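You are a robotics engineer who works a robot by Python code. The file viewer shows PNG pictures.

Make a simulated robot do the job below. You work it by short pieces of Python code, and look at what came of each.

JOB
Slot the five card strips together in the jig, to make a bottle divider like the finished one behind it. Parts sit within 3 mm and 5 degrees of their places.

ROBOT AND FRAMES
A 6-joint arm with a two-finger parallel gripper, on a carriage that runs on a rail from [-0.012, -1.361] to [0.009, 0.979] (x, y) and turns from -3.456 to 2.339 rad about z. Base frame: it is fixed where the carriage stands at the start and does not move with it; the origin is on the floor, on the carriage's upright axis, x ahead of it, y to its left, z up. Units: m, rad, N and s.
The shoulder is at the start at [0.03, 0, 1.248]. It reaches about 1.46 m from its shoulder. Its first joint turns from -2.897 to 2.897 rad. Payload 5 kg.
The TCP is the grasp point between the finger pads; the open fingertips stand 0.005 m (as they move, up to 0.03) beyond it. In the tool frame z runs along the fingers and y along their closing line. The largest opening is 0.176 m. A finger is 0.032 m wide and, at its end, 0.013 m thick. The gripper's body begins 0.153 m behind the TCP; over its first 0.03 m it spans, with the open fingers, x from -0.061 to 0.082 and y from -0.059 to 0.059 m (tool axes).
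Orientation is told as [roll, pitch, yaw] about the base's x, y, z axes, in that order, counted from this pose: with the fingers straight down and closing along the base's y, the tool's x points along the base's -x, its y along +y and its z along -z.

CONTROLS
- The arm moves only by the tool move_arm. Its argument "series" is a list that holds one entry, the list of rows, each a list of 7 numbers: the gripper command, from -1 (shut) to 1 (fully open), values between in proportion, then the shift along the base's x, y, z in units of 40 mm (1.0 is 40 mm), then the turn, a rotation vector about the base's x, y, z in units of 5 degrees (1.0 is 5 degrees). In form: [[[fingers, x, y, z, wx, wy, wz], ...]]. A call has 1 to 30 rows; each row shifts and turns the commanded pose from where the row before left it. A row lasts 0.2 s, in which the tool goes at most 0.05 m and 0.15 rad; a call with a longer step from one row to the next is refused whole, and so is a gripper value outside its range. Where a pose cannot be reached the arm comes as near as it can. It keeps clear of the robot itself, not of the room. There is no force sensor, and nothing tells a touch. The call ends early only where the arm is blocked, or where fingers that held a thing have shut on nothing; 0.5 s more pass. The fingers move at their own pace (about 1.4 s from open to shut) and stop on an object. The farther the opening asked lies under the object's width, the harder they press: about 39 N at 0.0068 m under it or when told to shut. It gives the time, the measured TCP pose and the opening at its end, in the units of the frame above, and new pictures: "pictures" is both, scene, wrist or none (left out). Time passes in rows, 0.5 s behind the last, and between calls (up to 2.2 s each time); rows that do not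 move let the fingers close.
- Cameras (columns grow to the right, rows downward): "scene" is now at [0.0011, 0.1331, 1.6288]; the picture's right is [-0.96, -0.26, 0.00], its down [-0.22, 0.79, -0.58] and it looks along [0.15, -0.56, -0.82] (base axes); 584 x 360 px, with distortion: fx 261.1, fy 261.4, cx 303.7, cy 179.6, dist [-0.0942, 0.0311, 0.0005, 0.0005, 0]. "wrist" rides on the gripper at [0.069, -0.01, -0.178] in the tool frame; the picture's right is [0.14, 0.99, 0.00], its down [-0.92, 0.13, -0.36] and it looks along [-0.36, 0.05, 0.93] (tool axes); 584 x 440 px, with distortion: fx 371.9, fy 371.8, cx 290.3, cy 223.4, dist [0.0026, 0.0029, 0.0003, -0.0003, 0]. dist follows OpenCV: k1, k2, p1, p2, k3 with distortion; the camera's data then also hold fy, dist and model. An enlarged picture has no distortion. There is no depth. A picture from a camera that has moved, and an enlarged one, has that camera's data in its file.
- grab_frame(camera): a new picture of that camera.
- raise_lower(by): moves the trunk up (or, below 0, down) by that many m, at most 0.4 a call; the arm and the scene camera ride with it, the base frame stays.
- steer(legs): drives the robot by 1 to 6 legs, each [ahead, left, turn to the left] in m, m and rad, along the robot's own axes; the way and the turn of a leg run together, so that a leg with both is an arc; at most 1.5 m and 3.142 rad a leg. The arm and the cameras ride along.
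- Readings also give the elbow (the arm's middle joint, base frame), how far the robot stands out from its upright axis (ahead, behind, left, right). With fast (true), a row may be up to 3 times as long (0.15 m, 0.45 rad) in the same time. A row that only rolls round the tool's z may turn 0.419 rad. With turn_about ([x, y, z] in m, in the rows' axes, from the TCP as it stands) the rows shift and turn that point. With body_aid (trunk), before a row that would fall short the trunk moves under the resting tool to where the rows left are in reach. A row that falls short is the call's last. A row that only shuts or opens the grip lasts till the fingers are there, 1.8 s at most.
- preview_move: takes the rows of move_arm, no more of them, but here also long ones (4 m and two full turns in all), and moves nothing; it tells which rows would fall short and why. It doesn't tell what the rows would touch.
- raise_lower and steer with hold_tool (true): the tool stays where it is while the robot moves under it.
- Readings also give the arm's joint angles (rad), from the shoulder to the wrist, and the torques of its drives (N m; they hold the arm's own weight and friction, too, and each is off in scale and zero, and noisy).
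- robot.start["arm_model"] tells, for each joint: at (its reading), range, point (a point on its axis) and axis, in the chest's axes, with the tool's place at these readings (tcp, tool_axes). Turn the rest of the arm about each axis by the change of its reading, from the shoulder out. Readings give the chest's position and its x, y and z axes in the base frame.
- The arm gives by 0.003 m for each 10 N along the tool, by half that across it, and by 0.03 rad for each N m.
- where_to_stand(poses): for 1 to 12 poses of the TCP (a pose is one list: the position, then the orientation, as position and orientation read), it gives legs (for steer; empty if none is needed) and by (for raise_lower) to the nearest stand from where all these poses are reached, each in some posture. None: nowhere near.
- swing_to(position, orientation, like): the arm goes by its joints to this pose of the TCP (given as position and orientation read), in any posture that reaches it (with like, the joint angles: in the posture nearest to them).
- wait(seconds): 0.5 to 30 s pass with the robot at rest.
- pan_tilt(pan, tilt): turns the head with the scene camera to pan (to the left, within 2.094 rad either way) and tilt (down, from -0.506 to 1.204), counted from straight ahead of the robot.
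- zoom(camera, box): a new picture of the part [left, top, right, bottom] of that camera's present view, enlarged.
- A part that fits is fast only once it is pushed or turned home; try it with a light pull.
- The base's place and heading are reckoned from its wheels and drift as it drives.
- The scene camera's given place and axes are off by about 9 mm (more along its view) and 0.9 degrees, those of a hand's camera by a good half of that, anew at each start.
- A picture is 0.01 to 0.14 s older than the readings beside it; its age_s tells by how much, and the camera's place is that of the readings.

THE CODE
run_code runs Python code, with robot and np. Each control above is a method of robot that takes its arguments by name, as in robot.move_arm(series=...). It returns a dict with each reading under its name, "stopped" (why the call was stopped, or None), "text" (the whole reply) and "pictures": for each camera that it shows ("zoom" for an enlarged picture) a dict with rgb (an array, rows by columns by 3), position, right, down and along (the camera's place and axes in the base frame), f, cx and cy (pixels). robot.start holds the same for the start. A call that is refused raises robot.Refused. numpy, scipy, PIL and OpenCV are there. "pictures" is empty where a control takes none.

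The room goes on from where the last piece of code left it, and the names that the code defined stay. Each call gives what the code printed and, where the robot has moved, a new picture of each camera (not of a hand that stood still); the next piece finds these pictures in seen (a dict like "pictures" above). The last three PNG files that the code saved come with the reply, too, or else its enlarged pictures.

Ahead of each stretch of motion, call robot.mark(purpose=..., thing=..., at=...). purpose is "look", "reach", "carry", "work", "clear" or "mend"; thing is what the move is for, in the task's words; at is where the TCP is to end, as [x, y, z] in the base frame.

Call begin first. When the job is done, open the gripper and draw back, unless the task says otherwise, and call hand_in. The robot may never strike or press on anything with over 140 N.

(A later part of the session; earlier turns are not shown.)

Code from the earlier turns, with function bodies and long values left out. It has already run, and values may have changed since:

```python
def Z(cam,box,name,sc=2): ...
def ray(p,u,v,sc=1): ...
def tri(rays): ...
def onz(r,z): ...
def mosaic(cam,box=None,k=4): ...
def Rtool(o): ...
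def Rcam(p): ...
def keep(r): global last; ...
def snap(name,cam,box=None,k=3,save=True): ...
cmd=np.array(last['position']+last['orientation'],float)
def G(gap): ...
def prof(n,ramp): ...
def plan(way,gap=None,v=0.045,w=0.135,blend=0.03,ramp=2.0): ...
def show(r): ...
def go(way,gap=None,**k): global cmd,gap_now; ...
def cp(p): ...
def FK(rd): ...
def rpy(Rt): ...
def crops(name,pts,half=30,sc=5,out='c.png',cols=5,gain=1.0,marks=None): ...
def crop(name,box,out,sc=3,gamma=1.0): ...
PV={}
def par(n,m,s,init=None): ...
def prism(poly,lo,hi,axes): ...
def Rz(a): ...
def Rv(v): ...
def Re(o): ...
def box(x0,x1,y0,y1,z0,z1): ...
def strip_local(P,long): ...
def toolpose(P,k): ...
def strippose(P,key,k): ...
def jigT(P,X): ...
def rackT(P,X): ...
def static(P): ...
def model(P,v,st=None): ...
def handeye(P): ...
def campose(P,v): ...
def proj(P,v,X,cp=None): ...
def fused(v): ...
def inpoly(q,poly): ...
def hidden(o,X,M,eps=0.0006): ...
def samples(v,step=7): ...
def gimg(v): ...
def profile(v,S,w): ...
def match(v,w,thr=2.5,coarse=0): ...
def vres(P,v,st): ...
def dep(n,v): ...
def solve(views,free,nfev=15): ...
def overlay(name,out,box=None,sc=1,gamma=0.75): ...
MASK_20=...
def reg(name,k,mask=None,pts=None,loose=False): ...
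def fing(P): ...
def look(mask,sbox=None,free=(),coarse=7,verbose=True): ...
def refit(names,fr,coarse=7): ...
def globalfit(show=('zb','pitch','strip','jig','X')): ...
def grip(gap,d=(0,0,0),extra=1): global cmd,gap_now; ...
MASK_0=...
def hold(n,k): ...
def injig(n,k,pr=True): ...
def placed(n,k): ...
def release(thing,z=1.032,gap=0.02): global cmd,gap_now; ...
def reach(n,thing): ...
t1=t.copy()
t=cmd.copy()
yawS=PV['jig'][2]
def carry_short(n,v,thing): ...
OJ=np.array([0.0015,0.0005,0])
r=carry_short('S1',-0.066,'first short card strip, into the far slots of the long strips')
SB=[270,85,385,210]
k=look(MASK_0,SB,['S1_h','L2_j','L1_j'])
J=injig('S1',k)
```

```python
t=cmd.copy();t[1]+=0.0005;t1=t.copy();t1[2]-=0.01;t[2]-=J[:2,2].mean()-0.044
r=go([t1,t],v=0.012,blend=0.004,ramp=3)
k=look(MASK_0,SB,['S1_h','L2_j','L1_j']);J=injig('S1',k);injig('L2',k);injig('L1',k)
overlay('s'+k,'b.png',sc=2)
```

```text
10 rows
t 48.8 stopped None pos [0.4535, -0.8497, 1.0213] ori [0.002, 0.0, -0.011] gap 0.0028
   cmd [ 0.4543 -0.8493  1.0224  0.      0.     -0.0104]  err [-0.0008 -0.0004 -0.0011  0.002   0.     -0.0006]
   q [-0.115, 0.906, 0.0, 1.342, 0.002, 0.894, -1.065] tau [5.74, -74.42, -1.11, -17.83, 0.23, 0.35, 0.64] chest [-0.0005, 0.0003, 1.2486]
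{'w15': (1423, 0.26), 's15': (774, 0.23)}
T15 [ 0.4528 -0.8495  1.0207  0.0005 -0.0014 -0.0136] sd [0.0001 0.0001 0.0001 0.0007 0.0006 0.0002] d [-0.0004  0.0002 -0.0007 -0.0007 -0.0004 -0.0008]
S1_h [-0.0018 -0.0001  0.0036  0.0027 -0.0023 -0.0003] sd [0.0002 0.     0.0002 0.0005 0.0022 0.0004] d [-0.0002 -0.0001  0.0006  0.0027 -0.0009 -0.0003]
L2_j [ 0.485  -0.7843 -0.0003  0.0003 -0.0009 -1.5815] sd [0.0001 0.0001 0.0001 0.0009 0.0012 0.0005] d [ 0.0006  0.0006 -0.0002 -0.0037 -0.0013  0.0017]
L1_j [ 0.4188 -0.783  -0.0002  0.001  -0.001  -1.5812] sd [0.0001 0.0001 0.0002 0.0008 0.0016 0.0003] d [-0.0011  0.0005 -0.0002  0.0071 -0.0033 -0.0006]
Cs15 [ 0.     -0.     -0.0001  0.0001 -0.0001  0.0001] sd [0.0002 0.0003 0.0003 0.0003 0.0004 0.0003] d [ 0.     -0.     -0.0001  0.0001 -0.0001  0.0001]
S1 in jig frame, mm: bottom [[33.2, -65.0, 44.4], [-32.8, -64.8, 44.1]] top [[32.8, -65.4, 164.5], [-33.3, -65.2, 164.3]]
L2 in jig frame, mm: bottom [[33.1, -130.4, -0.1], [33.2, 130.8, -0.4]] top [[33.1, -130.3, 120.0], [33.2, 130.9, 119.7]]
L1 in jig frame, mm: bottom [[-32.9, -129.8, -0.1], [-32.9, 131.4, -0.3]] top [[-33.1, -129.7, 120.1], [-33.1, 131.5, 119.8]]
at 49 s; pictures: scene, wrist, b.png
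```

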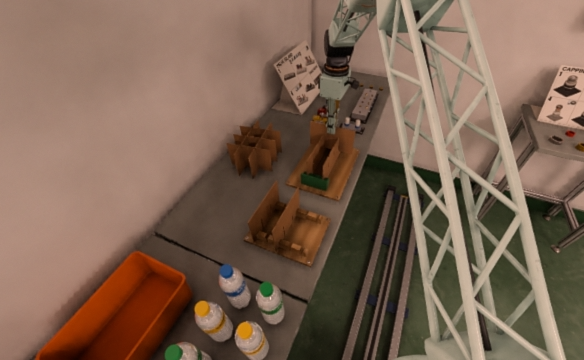

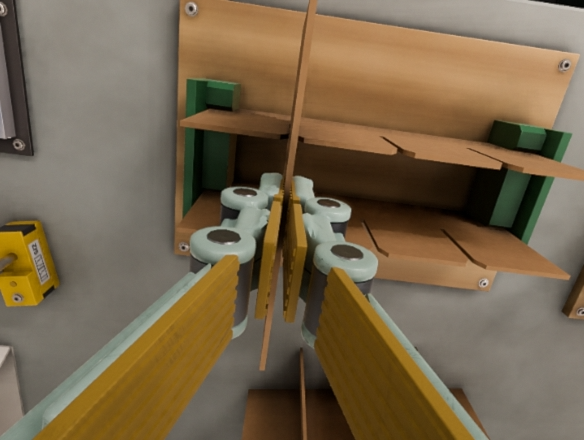

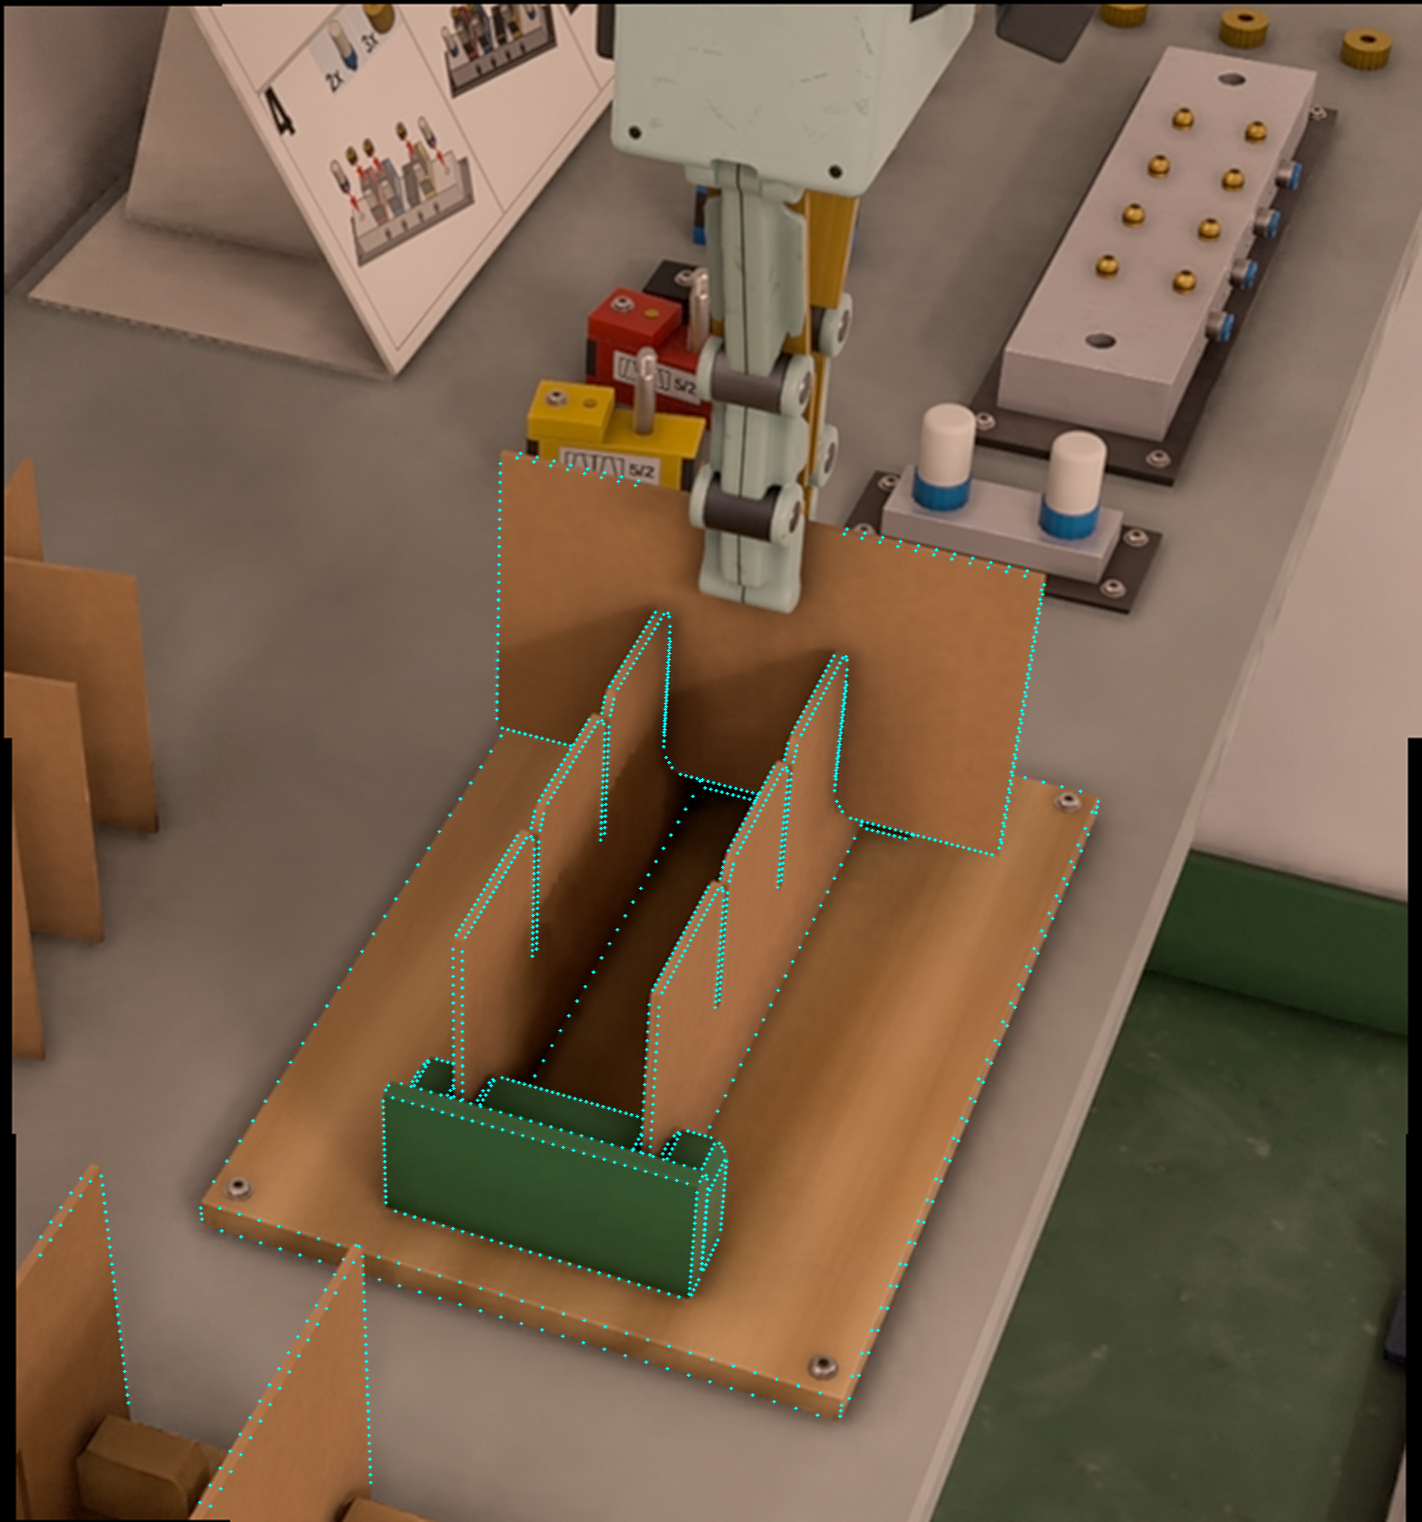

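```python
t=cmd.copy();t[1]-=0.0005;t[2]-=J[:2,2].mean()+0.002
r=go([t],v=0.011,ramp=2.5)
k=look(MASK_0,SB,['S1_h','L2_j','L1_j']);J=injig('S1',k);injig('L2',k);injig('L1',k)
overlay('s'+k,'b.png',sc=2)
```

```text
7 rows
t 50.4 stopped None pos [0.4529, -0.8517, 0.9773] ori [0.002, 0.0, -0.011] gap 0.0028
   cmd [ 0.4543 -0.8498  0.9762  0.      0.     -0.0104]  err [-0.0014 -0.0019  0.0011  0.002   0.     -0.0006]
   q [-0.115, 0.949, 0.0, 1.351, 0.0, 0.843, -1.065] tau [5.75, -69.76, -0.12, -15.47, 0.24, -0.14, 0.59] chest [-0.0006, 0.0006, 1.2486]
{'w16': (1386, 0.28), 's16': (748, 0.23)}
T16 [ 0.4525 -0.8506  0.9768 -0.0005 -0.0012 -0.0137] sd [0.0001 0.0001 0.0001 0.0006 0.0006 0.0002] d [-0.0004  0.0005 -0.001  -0.0014 -0.0011 -0.0023]
S1_h [-0.0019 -0.0001  0.0036  0.0029 -0.     -0.0003] sd [0.0002 0.     0.0002 0.0005 0.0023 0.0004] d [-0.0002 -0.0001  0.0006  0.0029  0.0014 -0.0003]
L2_j [ 0.4848 -0.7846 -0.0002  0.0009 -0.0018 -1.5828] sd [0.0001 0.0001 0.0001 0.0009 0.001  0.0004] d [ 0.0004  0.0003 -0.0002 -0.0031 -0.0023  0.0004]
L1_j [ 0.4189 -0.7837 -0.0003  0.     -0.0022 -1.5816] sd [0.0001 0.0001 0.0001 0.0008 0.0012 0.0003] d [-0.0011 -0.0002 -0.0002  0.0062 -0.0045 -0.001 ]
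Cs16 [ 0.     -0.     -0.      0.0001 -0.      0.0003] sd [0.0003 0.0003 0.0003 0.0003 0.0004 0.0003] d [ 0.     -0.     -0.      0.0001 -0.      0.0003]
S1 in jig frame, mm: bottom [[32.6, -66.2, 0.4], [-33.5, -66.0, 0.3]] top [[32.4, -66.5, 120.5], [-33.6, -66.3, 120.4]]
L2 in jig frame, mm: bottom [[32.8, -130.8, -0.0], [33.2, 130.4, -0.5]] top [[32.7, -130.6, 120.1], [33.1, 130.6, 119.6]]
L1 in jig frame, mm: bottom [[-33.0, -130.6, 0.0], [-32.9, 130.6, -0.5]] top [[-33.0, -130.3, 120.1], [-32.9, 130.8, 119.6]]
at 50 s; pictures: scene, wrist, b.png
```

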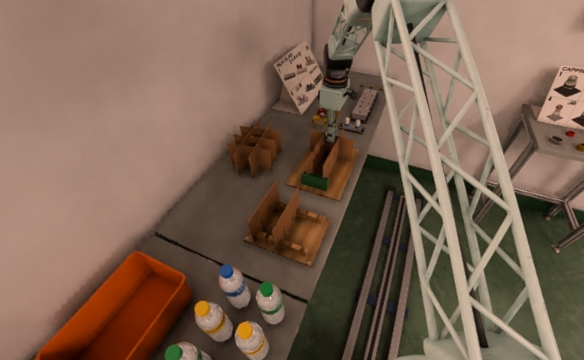

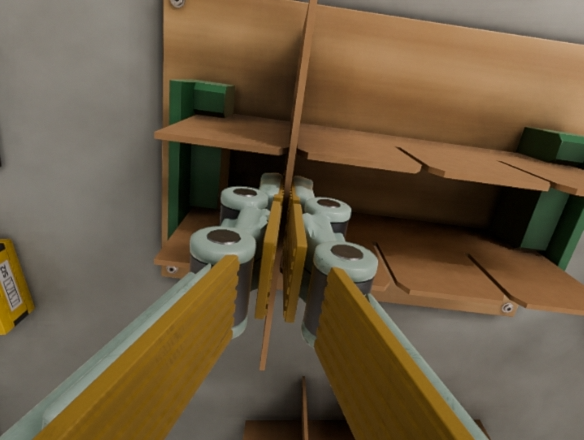

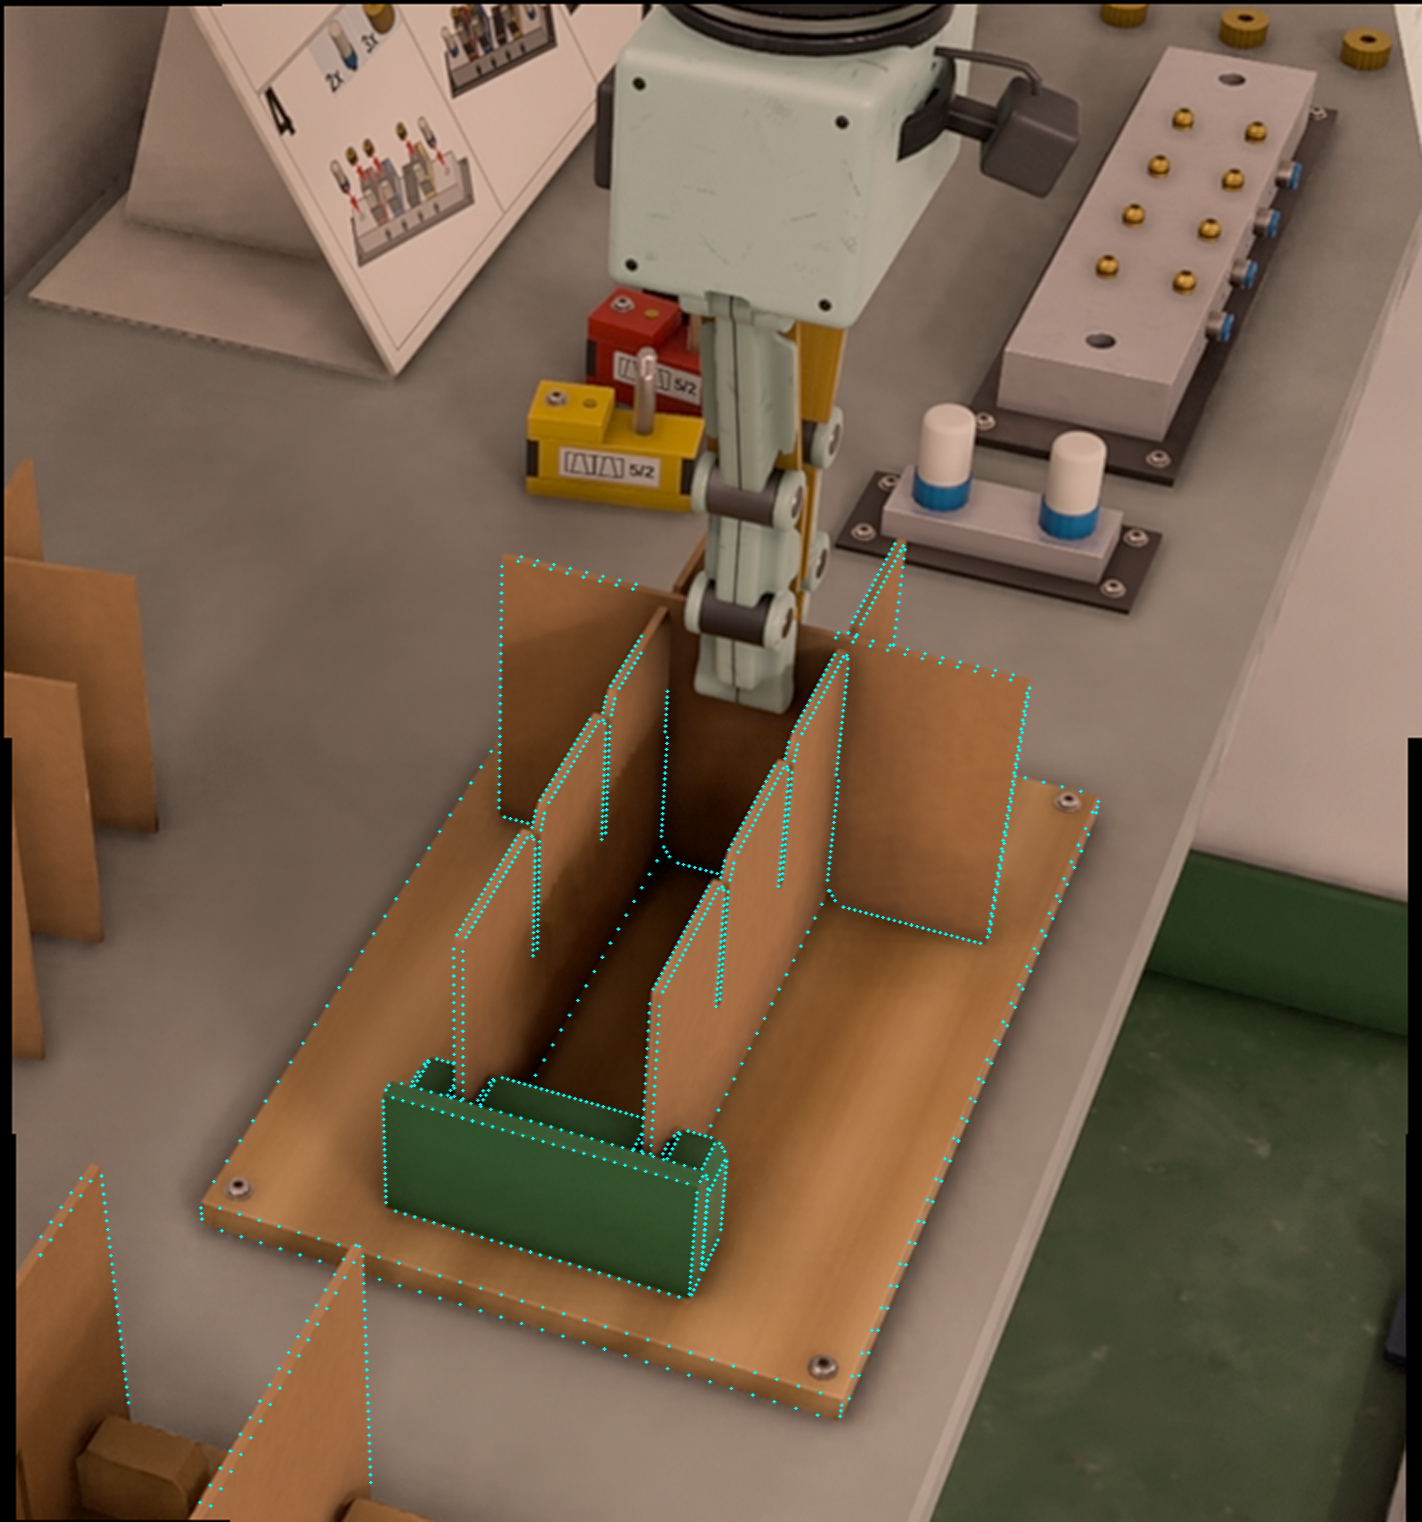

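```python
zs=cmd[2]+0.0018   # commanded height at which it just rests
robot.mark(purpose='work',thing='first short card strip: press home and try with a light pull',at=[float(cmd[0]),float(cmd[1]),0.977])
t=cmd.copy();t[2]=zs-0.0055
r=go([t],v=0.003,ramp=1)
k=look(MASK_0,SB,['S1_h','L2_j','L1_j']);J=injig('S1',k);injig('L2',k);injig('L1',k)
assert r['stopped'] is None
t=cmd.copy();t[2]=zs+0.003
r=go([t],v=0.004,ramp=1)
k=look(MASK_0,SB,['S1_h','L2_j','L1_j']);J=injig('S1',k);injig('L2',k);injig('L1',k)
overlay('s'+k,'b.png',sc=2)
```

```text
2 rows
t 51.0 stopped None pos [0.4529, -0.852, 0.9773] ori [0.002, 0.0, -0.011] gap 0.0028
   cmd [ 0.4543 -0.8498  0.9725  0.      0.     -0.0104]  err [-0.0014 -0.0022  0.0048  0.002   0.     -0.0006]
   q [-0.115, 0.951, 0.0, 1.347, 0.0, 0.845, -1.065] tau [5.77, -61.93, -1.08, -12.18, 0.15, -0.19, 0.56] chest [-0.0003, 0.0002, 1.2487]
{'w17': (1390, 0.27), 's17': (746, 0.25)}
T17 [ 0.4524 -0.8509  0.9767 -0.0005 -0.0003 -0.0137] sd [0.0001 0.0001 0.0001 0.0006 0.0006 0.0002] d [-0.0008  0.0009 -0.0011 -0.0014 -0.0001 -0.0023]
S1_h [-0.0018 -0.0002  0.0034  0.0062 -0.0006 -0.0004] sd [0.0002 0.     0.0002 0.0005 0.0024 0.0004] d [-0.0002 -0.0002  0.0005  0.0062  0.0008 -0.0004]
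L2_j [ 0.4848 -0.785  -0.0003  0.0009 -0.0016 -1.5828] sd [0.0001 0.0001 0.0001 0.0009 0.001  0.0004] d [ 0.0004 -0.0001 -0.0002 -0.0031 -0.002   0.0004]
L1_j [ 0.4188 -0.7841 -0.0003  0.0007 -0.002  -1.5817] sd [0.0001 0.0001 0.0001 0.0008 0.0013 0.0003] d [-0.0011 -0.0006 -0.0003  0.0069 -0.0042 -0.0011]
Cs17 [-0.      0.0001  0.      0.0001 -0.0002  0.    ] sd [0.0003 0.0003 0.0003 0.0003 0.0004 0.0003] d [-0.      0.0001  0.      0.0001 -0.0002  0.    ]
S1 in jig frame, mm: bottom [[32.6, -66.3, 0.1], [-33.5, -66.0, 0.1]] top [[32.4, -67.0, 120.3], [-33.6, -66.7, 120.2]]
L2 in jig frame, mm: bottom [[32.8, -131.2, -0.1], [33.2, 130.0, -0.5]] top [[32.7, -131.0, 120.1], [33.1, 130.2, 119.6]]
L1 in jig frame, mm: bottom [[-33.0, -130.9, -0.0], [-32.9, 130.2, -0.5]] top [[-33.1, -130.7, 120.1], [-33.0, 130.4, 119.6]]
3 rows
t 51.9 stopped None pos [0.4556, -0.8505, 0.9798] ori [0.002, -0.002, -0.011] gap 0.0028
   cmd [ 0.4543 -0.8498  0.981   0.      0.     -0.0104]  err [ 0.0013 -0.0007 -0.0012  0.002  -0.002  -0.0006]
   q [-0.115, 0.946, 0.0, 1.353, 0.002, 0.843, -1.065] tau [6.8, -73.32, -1.05, -15.96, 0.1, 0.19, 0.6] chest [-0.0001, -0.0002, 1.2485]
{'w18': (1363, 0.26), 's18': (747, 0.22)}
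T18 [ 0.4533 -0.8501  0.9789 -0.0015 -0.002  -0.0135] sd [0.0001 0.0001 0.0001 0.0006 0.0006 0.0002] d [-0.0011  0.0003 -0.0011 -0.002  -0.0003 -0.0012]
S1_h [-0.0017 -0.0001  0.0041  0.0042 -0.0004 -0.0002] sd [0.0002 0.     0.0002 0.0005 0.0023 0.0004] d [-0.     -0.0001  0.0011  0.0042  0.001  -0.0002]
L2_j [ 0.4853 -0.7849 -0.0002 -0.0016 -0.0019 -1.5817] sd [0.0001 0.0001 0.0001 0.0009 0.001  0.0004] d [ 0.0009 -0.     -0.0002 -0.0056 -0.0023  0.0015]
L1_j [ 0.4196 -0.784  -0.0003 -0.0048 -0.0022 -1.5811] sd [0.0001 0.0001 0.0001 0.0008 0.0013 0.0003] d [-0.0003 -0.0005 -0.0003  0.0013 -0.0045 -0.0005]
Cs18 [-0.      0.     -0.      0.0001  0.0001  0.0004] sd [0.0003 0.0003 0.0003 0.0003 0.0004 0.0003] d [-0.      0.     -0.      0.0001  0.0001  0.0004]
S1 in jig frame, mm: bottom [[33.7, -65.7, 3.0], [-32.3, -65.5, 2.9]] top [[33.4, -66.0, 123.1], [-32.6, -65.8, 123.0]]
L2 in jig frame, mm: bottom [[33.1, -131.1, 0.0], [33.3, 130.1, -0.5]] top [[33.3, -130.9, 120.1], [33.5, 130.3, 119.6]]
L1 in jig frame, mm: bottom [[-32.8, -130.9, -0.0], [-32.9, 130.3, -0.6]] top [[-32.3, -130.6, 120.1], [-32.3, 130.6, 119.5]]
at 52 s; pictures: scene, wrist, b.png
```

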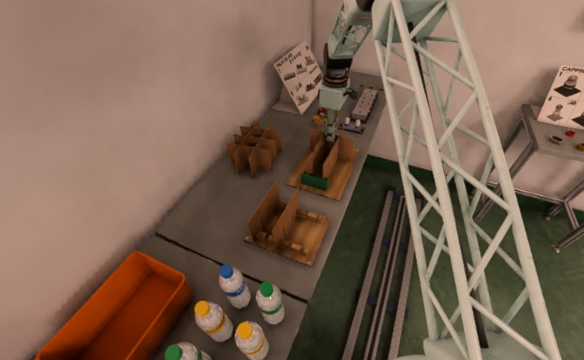

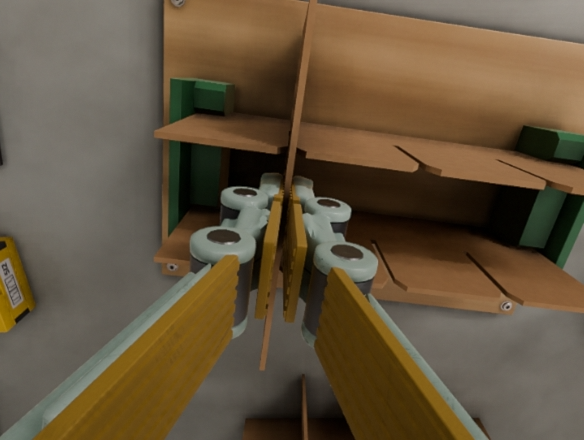

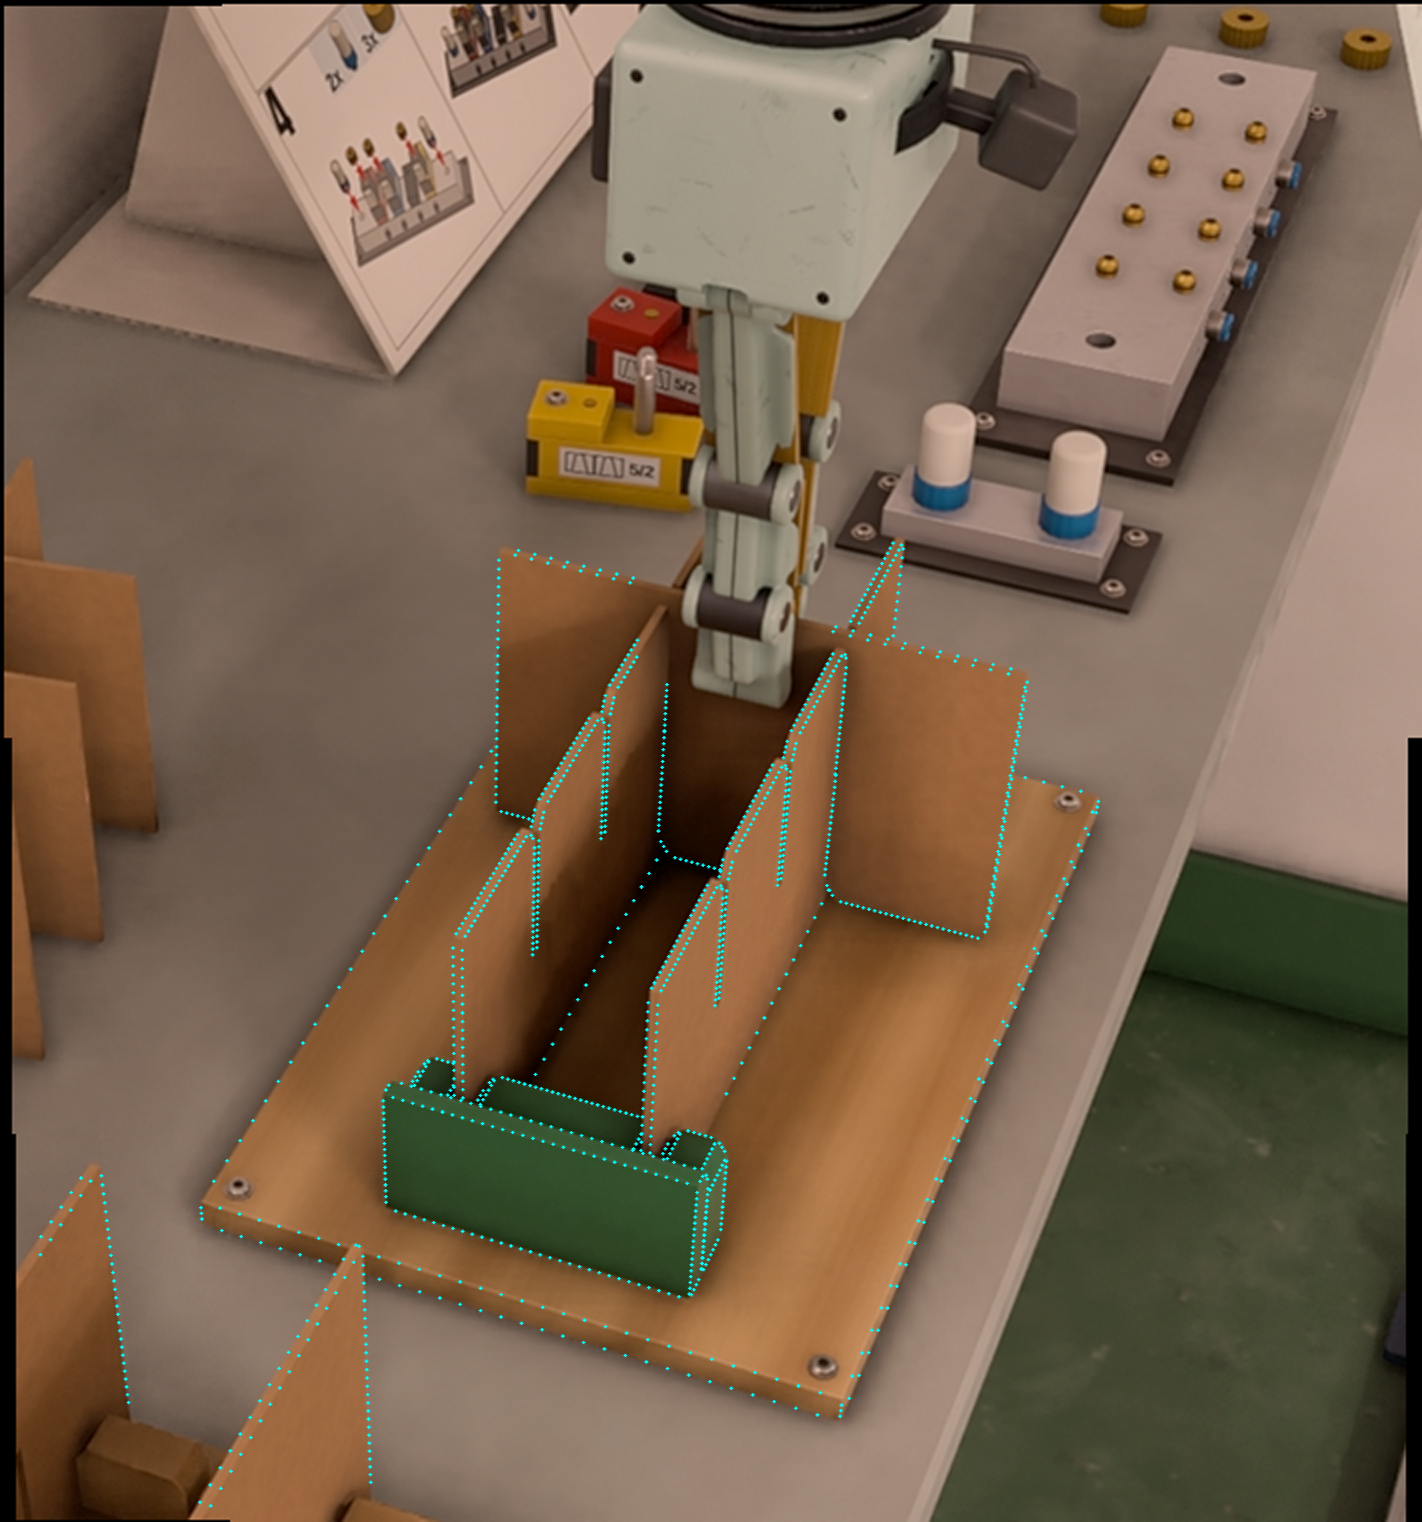

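```python
t=cmd.copy();t[2]=zs-0.004;t[0]-=0.0003
r=go([t],v=0.004,ramp=1)
k=look(MASK_0,SB,['S1_h','L2_j','L1_j']);J=injig('S1',k)
assert abs(J[:2,2]).max()<0.001
placed('S1',k)
r=release('first short card strip in the jig')
assert r['stopped'] is None and r['finger_gap']>0.015
OFF=np.array([0.0012,0.0005,0])
r=reach('S2','second short card strip')
k=look(MASK_20)
overlay('w'+k,'a.png');print(PV['S2_r'])
```

```text
2 rows
t 52.5 stopped None pos [0.4548, -0.8504, 0.9765] ori [0.002, 0.0, -0.011] gap 0.0028
   cmd [ 0.454  -0.8498  0.974   0.      0.     -0.0104]  err [ 0.0008 -0.0006  0.0025  0.002   0.     -0.0006]
   q [-0.115, 0.949, 0.0, 1.349, 0.0, 0.843, -1.065] tau [6.97, -68.02, -0.53, -14.06, 0.72, -0.34, 0.31] chest [-0.0002, 0.0, 1.2486]
{'w19': (1384, 0.27), 's19': (747, 0.23)}
T19 [ 0.4532 -0.8502  0.9768 -0.0005 -0.0007 -0.0137] sd [0.0001 0.0001 0.0001 0.0006 0.0006 0.0002] d [-0.0006  0.001  -0.0006 -0.0009 -0.0001 -0.0014]
S1_h [-0.0019 -0.0001  0.0036  0.0037 -0.0001 -0.0003] sd [0.0002 0.     0.0002 0.0005 0.0023 0.0004] d [-0.0003 -0.0001  0.0006  0.0037  0.0013 -0.0003]
L2_j [ 0.485  -0.7848 -0.0002  0.0003 -0.0021 -1.5818] sd [0.0001 0.0001 0.0001 0.0009 0.001  0.0004] d [ 0.0006  0.0001 -0.0002 -0.0037 -0.0025  0.0014]
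L1_j [ 0.4188 -0.7839 -0.0003  0.002  -0.0024 -1.5812] sd [0.0001 0.0001 0.0001 0.0008 0.0013 0.0003] d [-0.0012 -0.0004 -0.0003  0.0081 -0.0047 -0.0006]
Cs19 [ 0.     -0.     -0.0001  0.0002 -0.0001  0.0002] sd [0.0003 0.0003 0.0003 0.0003 0.0004 0.0003] d [ 0.     -0.     -0.0001  0.0002 -0.0001  0.0002]
S1 in jig frame, mm: bottom [[33.2, -65.7, 0.4], [-32.8, -65.5, 0.3]] top [[33.1, -66.1, 120.5], [-32.9, -65.9, 120.4]]
t 54.4 stopped None pos [0.4544, -0.8505, 1.0308] ori [0.0, 0.0, -0.011] gap 0.0198
   cmd [ 0.454  -0.8498  1.032   0.      0.     -0.0104]  err [ 0.0004 -0.0007 -0.0012  0.      0.     -0.0006]
   q [-0.115, 0.897, 0.0, 1.34, 0.0, 0.904, -1.065] tau [6.59, -73.44, -0.71, -17.19, 0.18, 0.38, 0.58] chest [0.0008, -0.0, 1.2475]
17 rows
t 58.3 stopped None pos [0.4684, -0.4245, 0.9768] ori [0.002, 0.003, -1.584] gap 0.0198
   cmd [ 0.4666 -0.424   0.978   0.      0.     -1.5806]  err [ 0.0018 -0.0005 -0.0012  0.002   0.003  -0.0034]
   q [-0.475, 0.635, 0.0, 2.204, 0.01, 0.302, 0.855] tau [5.78, -50.88, -0.26, -7.7, 0.02, 0.39, 0.55] chest [0.0007, 0.0003, 1.2476]
{'w20': (674, 0.24)}
T20 [ 0.4661 -0.4243  0.9763  0.0023  0.0031 -1.5839] sd [0.     0.     0.0001 0.0003 0.0003 0.0002] d [-0.0014 -0.0002 -0.0001 -0.0003  0.0007 -0.0006]
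[ 0.4654 -0.4245  0.      0.0006  0.     -1.5806]
at 58 s; pictures: scene, wrist, a.png
```

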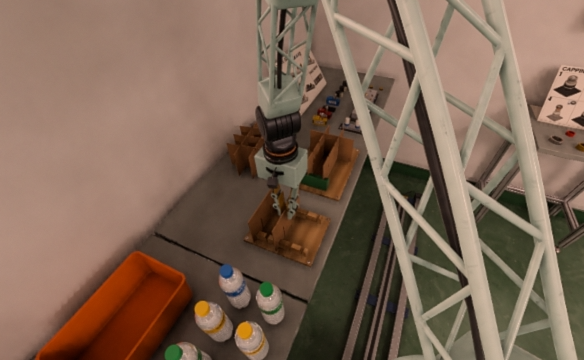

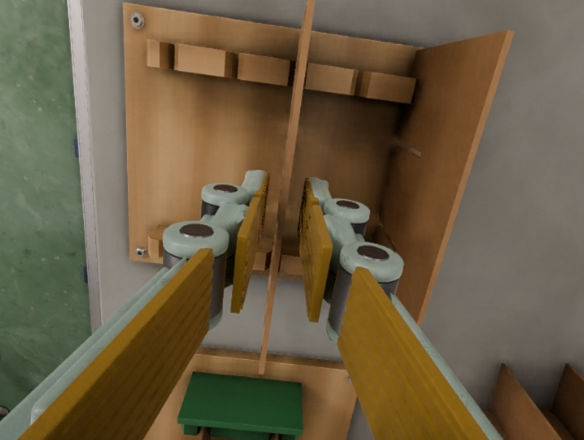

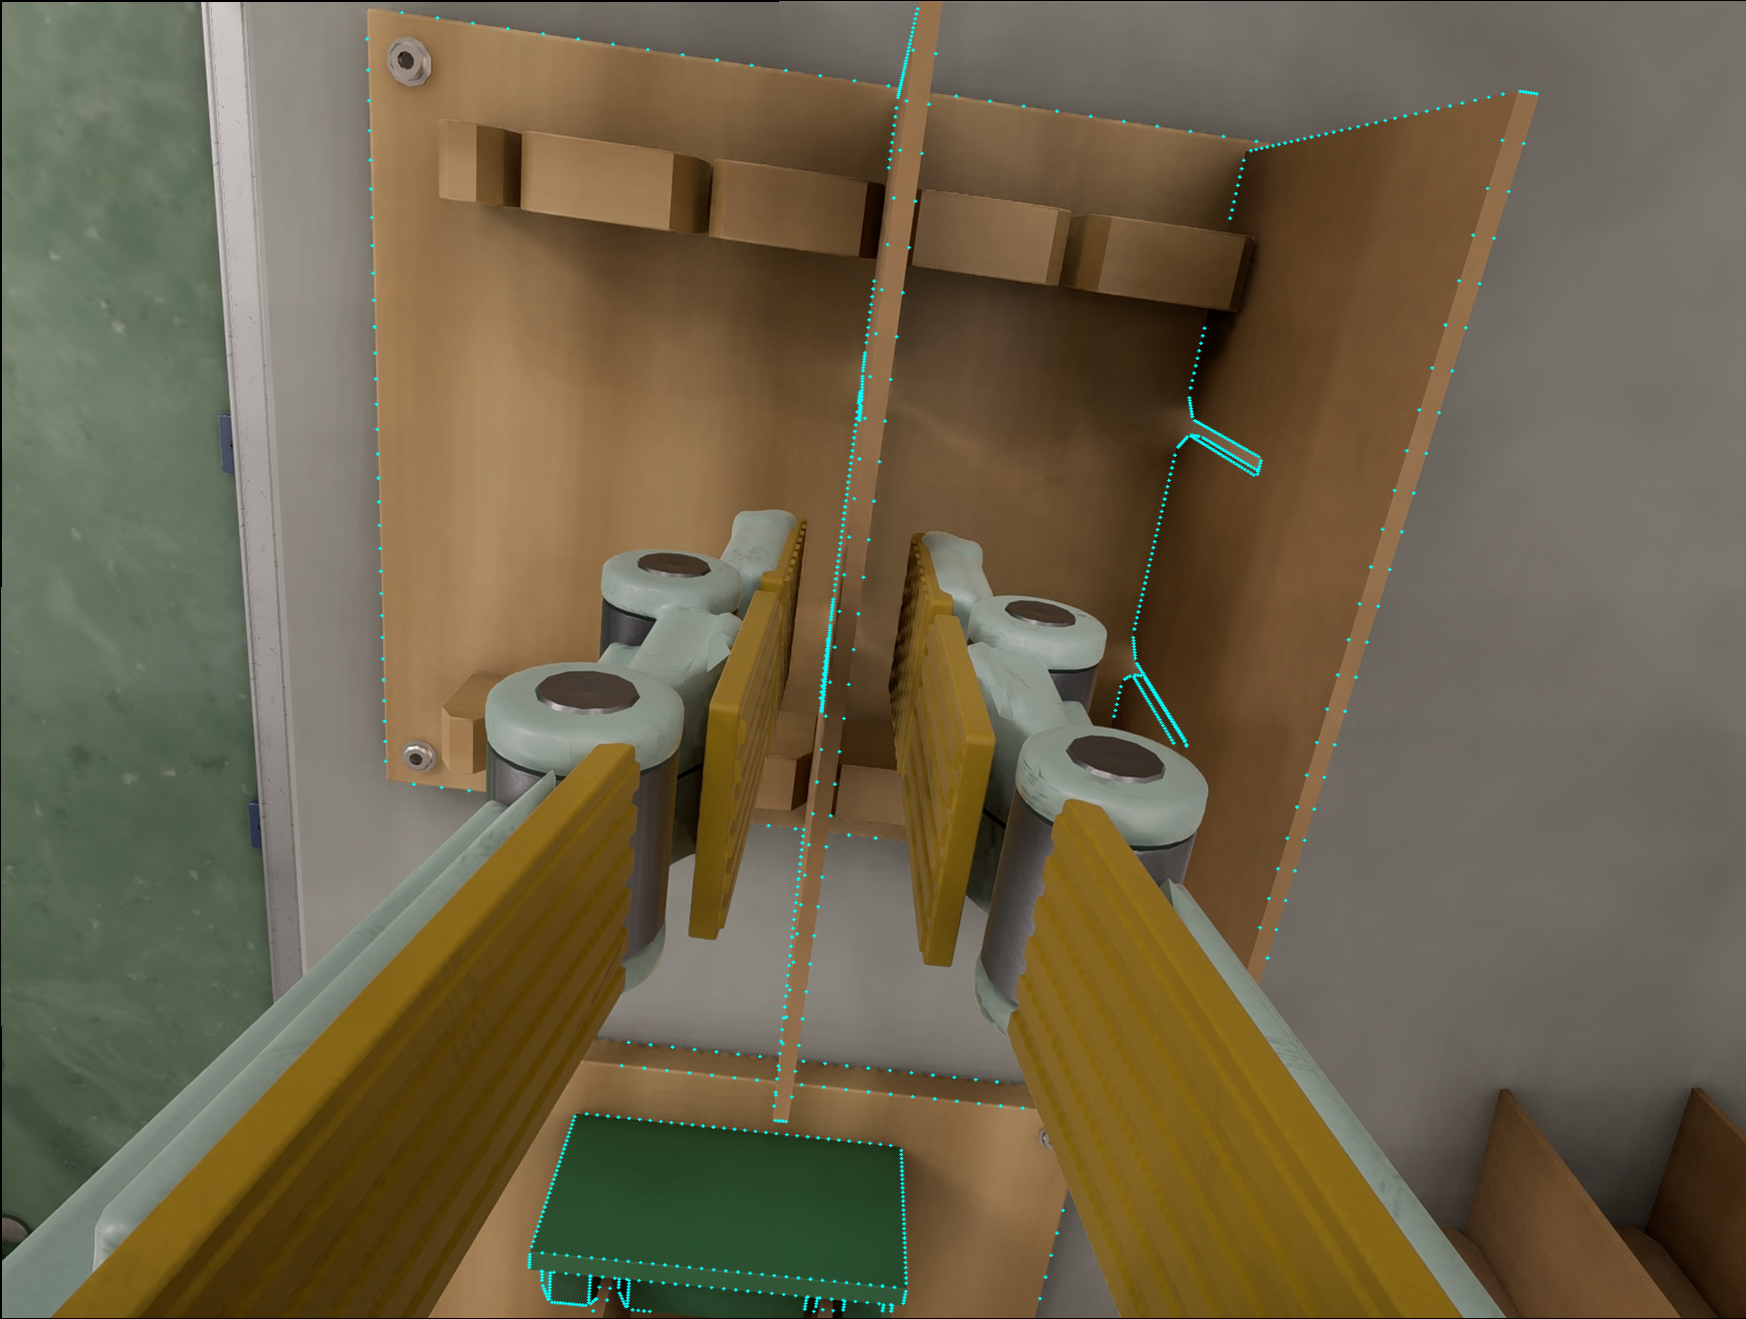

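```python
hold('S2',k)
r=grip(0)
assert 0.0015<r['finger_gap']<0.005
OJ=np.array([0.0012,0.0005,0])
r=carry_short('S2',0.0,'second short card strip, into the middle slots of the long strips')
k=look(MASK_0,SB,['S2_h','S1_j','L2_j','L1_j']);J=injig('S2',k);injig('S1',k);injig('L2',k);injig('L1',k)
overlay('w'+k,'a.png');overlay('s'+k,'b.png',sc=2)
```

```text
in hand (if unmoved) [ 0.0002 -0.0007  0.0037 -0.0017 -0.0031  0.0033]
t 59.0 stopped None pos [0.4682, -0.4245, 0.9767] ori [0.002, 0.002, -1.582] gap 0.0028
   cmd [ 0.4666 -0.424   0.978   0.      0.     -1.5806]  err [ 0.0016 -0.0005 -0.0013  0.002   0.002  -0.0014]
   q [-0.475, 0.635, 0.0, 2.204, 0.009, 0.304, 0.857] tau [5.71, -50.13, -0.57, -8.3, 0.16, 0.16, 0.64] chest [0.0008, 0.0001, 1.2476]
every row is in reach
18 rows
t 63.0 stopped None pos [0.4511, -0.7875, 1.1076] ori [-0.003, 0.0, -0.009] gap 0.0028
   cmd [ 0.4529 -0.7838  1.107   0.      0.     -0.0104]  err [-0.0018 -0.0037  0.0006 -0.003   0.      0.0014]
   q [-0.147, 0.752, 0.0, 1.477, -0.002, 0.909, -1.035] tau [5.38, -66.46, -0.35, -17.28, 0.18, 0.35, 0.47] chest [0.0007, 0.0002, 1.2476]
{'w21': (1474, 0.22), 's21': (820, 0.22)}
T21 [ 0.4492 -0.7866  1.1063  0.0003 -0.0005 -0.0093] sd [0.0001 0.0001 0.0001 0.0004 0.0005 0.0002] d [-0.0011  0.0005 -0.0008  0.0039 -0.0002 -0.    ]
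S2_h [-0.0004  0.      0.0048 -0.0008 -0.0023 -0.0005] sd [0.0002 0.     0.0002 0.0005 0.0018 0.0004] d [-0.0005  0.      0.0011 -0.0008  0.0008 -0.0005]
S1_j [ 0.4514 -0.8501  0.0003 -0.0004  0.0002 -0.0147] sd [0.0003 0.0001 0.0004 0.0009 0.0027 0.0011] d [ 0.0001  0.0002 -0.0001 -0.0036  0.001  -0.0007]
L2_j [ 0.485  -0.7852 -0.0002 -0.0001  0.0013 -1.5813] sd [0.0001 0.0001 0.0002 0.0011 0.0017 0.0006] d [ 0.0006 -0.0003 -0.0002 -0.0041  0.0009  0.0018]
L1_j [ 0.4189 -0.7842 -0.0002  0.0007  0.0008 -1.5808] sd [0.0001 0.0001 0.0002 0.0008 0.0022 0.0004] d [-0.0011 -0.0007 -0.0002  0.0068 -0.0014 -0.0003]
Cs21 [ 0.0001 -0.     -0.0001  0.0003 -0.0002  0.0001] sd [0.0003 0.0003 0.0003 0.0003 0.0004 0.0003] d [ 0.0001 -0.     -0.0001  0.0003 -0.0002  0.0001]
S2 in jig frame, mm: bottom [[30.3, -2.3, 131.2], [-35.8, -2.4, 131.0]] top [[29.9, -2.3, 251.3], [-36.1, -2.3, 251.1]]
S1 in jig frame, mm: bottom [[33.2, -66.0, 0.3], [-32.9, -65.7, 0.3]] top [[33.2, -66.0, 120.4], [-32.8, -65.7, 120.4]]
L2 in jig frame, mm: bottom [[33.1, -131.0, -0.4], [33.1, 130.2, -0.0]] top [[33.1, -131.1, 119.7], [33.1, 130.0, 120.1]]
L1 in jig frame, mm: bottom [[-32.9, -130.8, -0.3], [-33.0, 130.4, -0.1]] top [[-33.0, -130.9, 119.8], [-33.0, 130.3, 120.0]]
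at 63 s; pictures: scene, wrist, a.png, b.png
```

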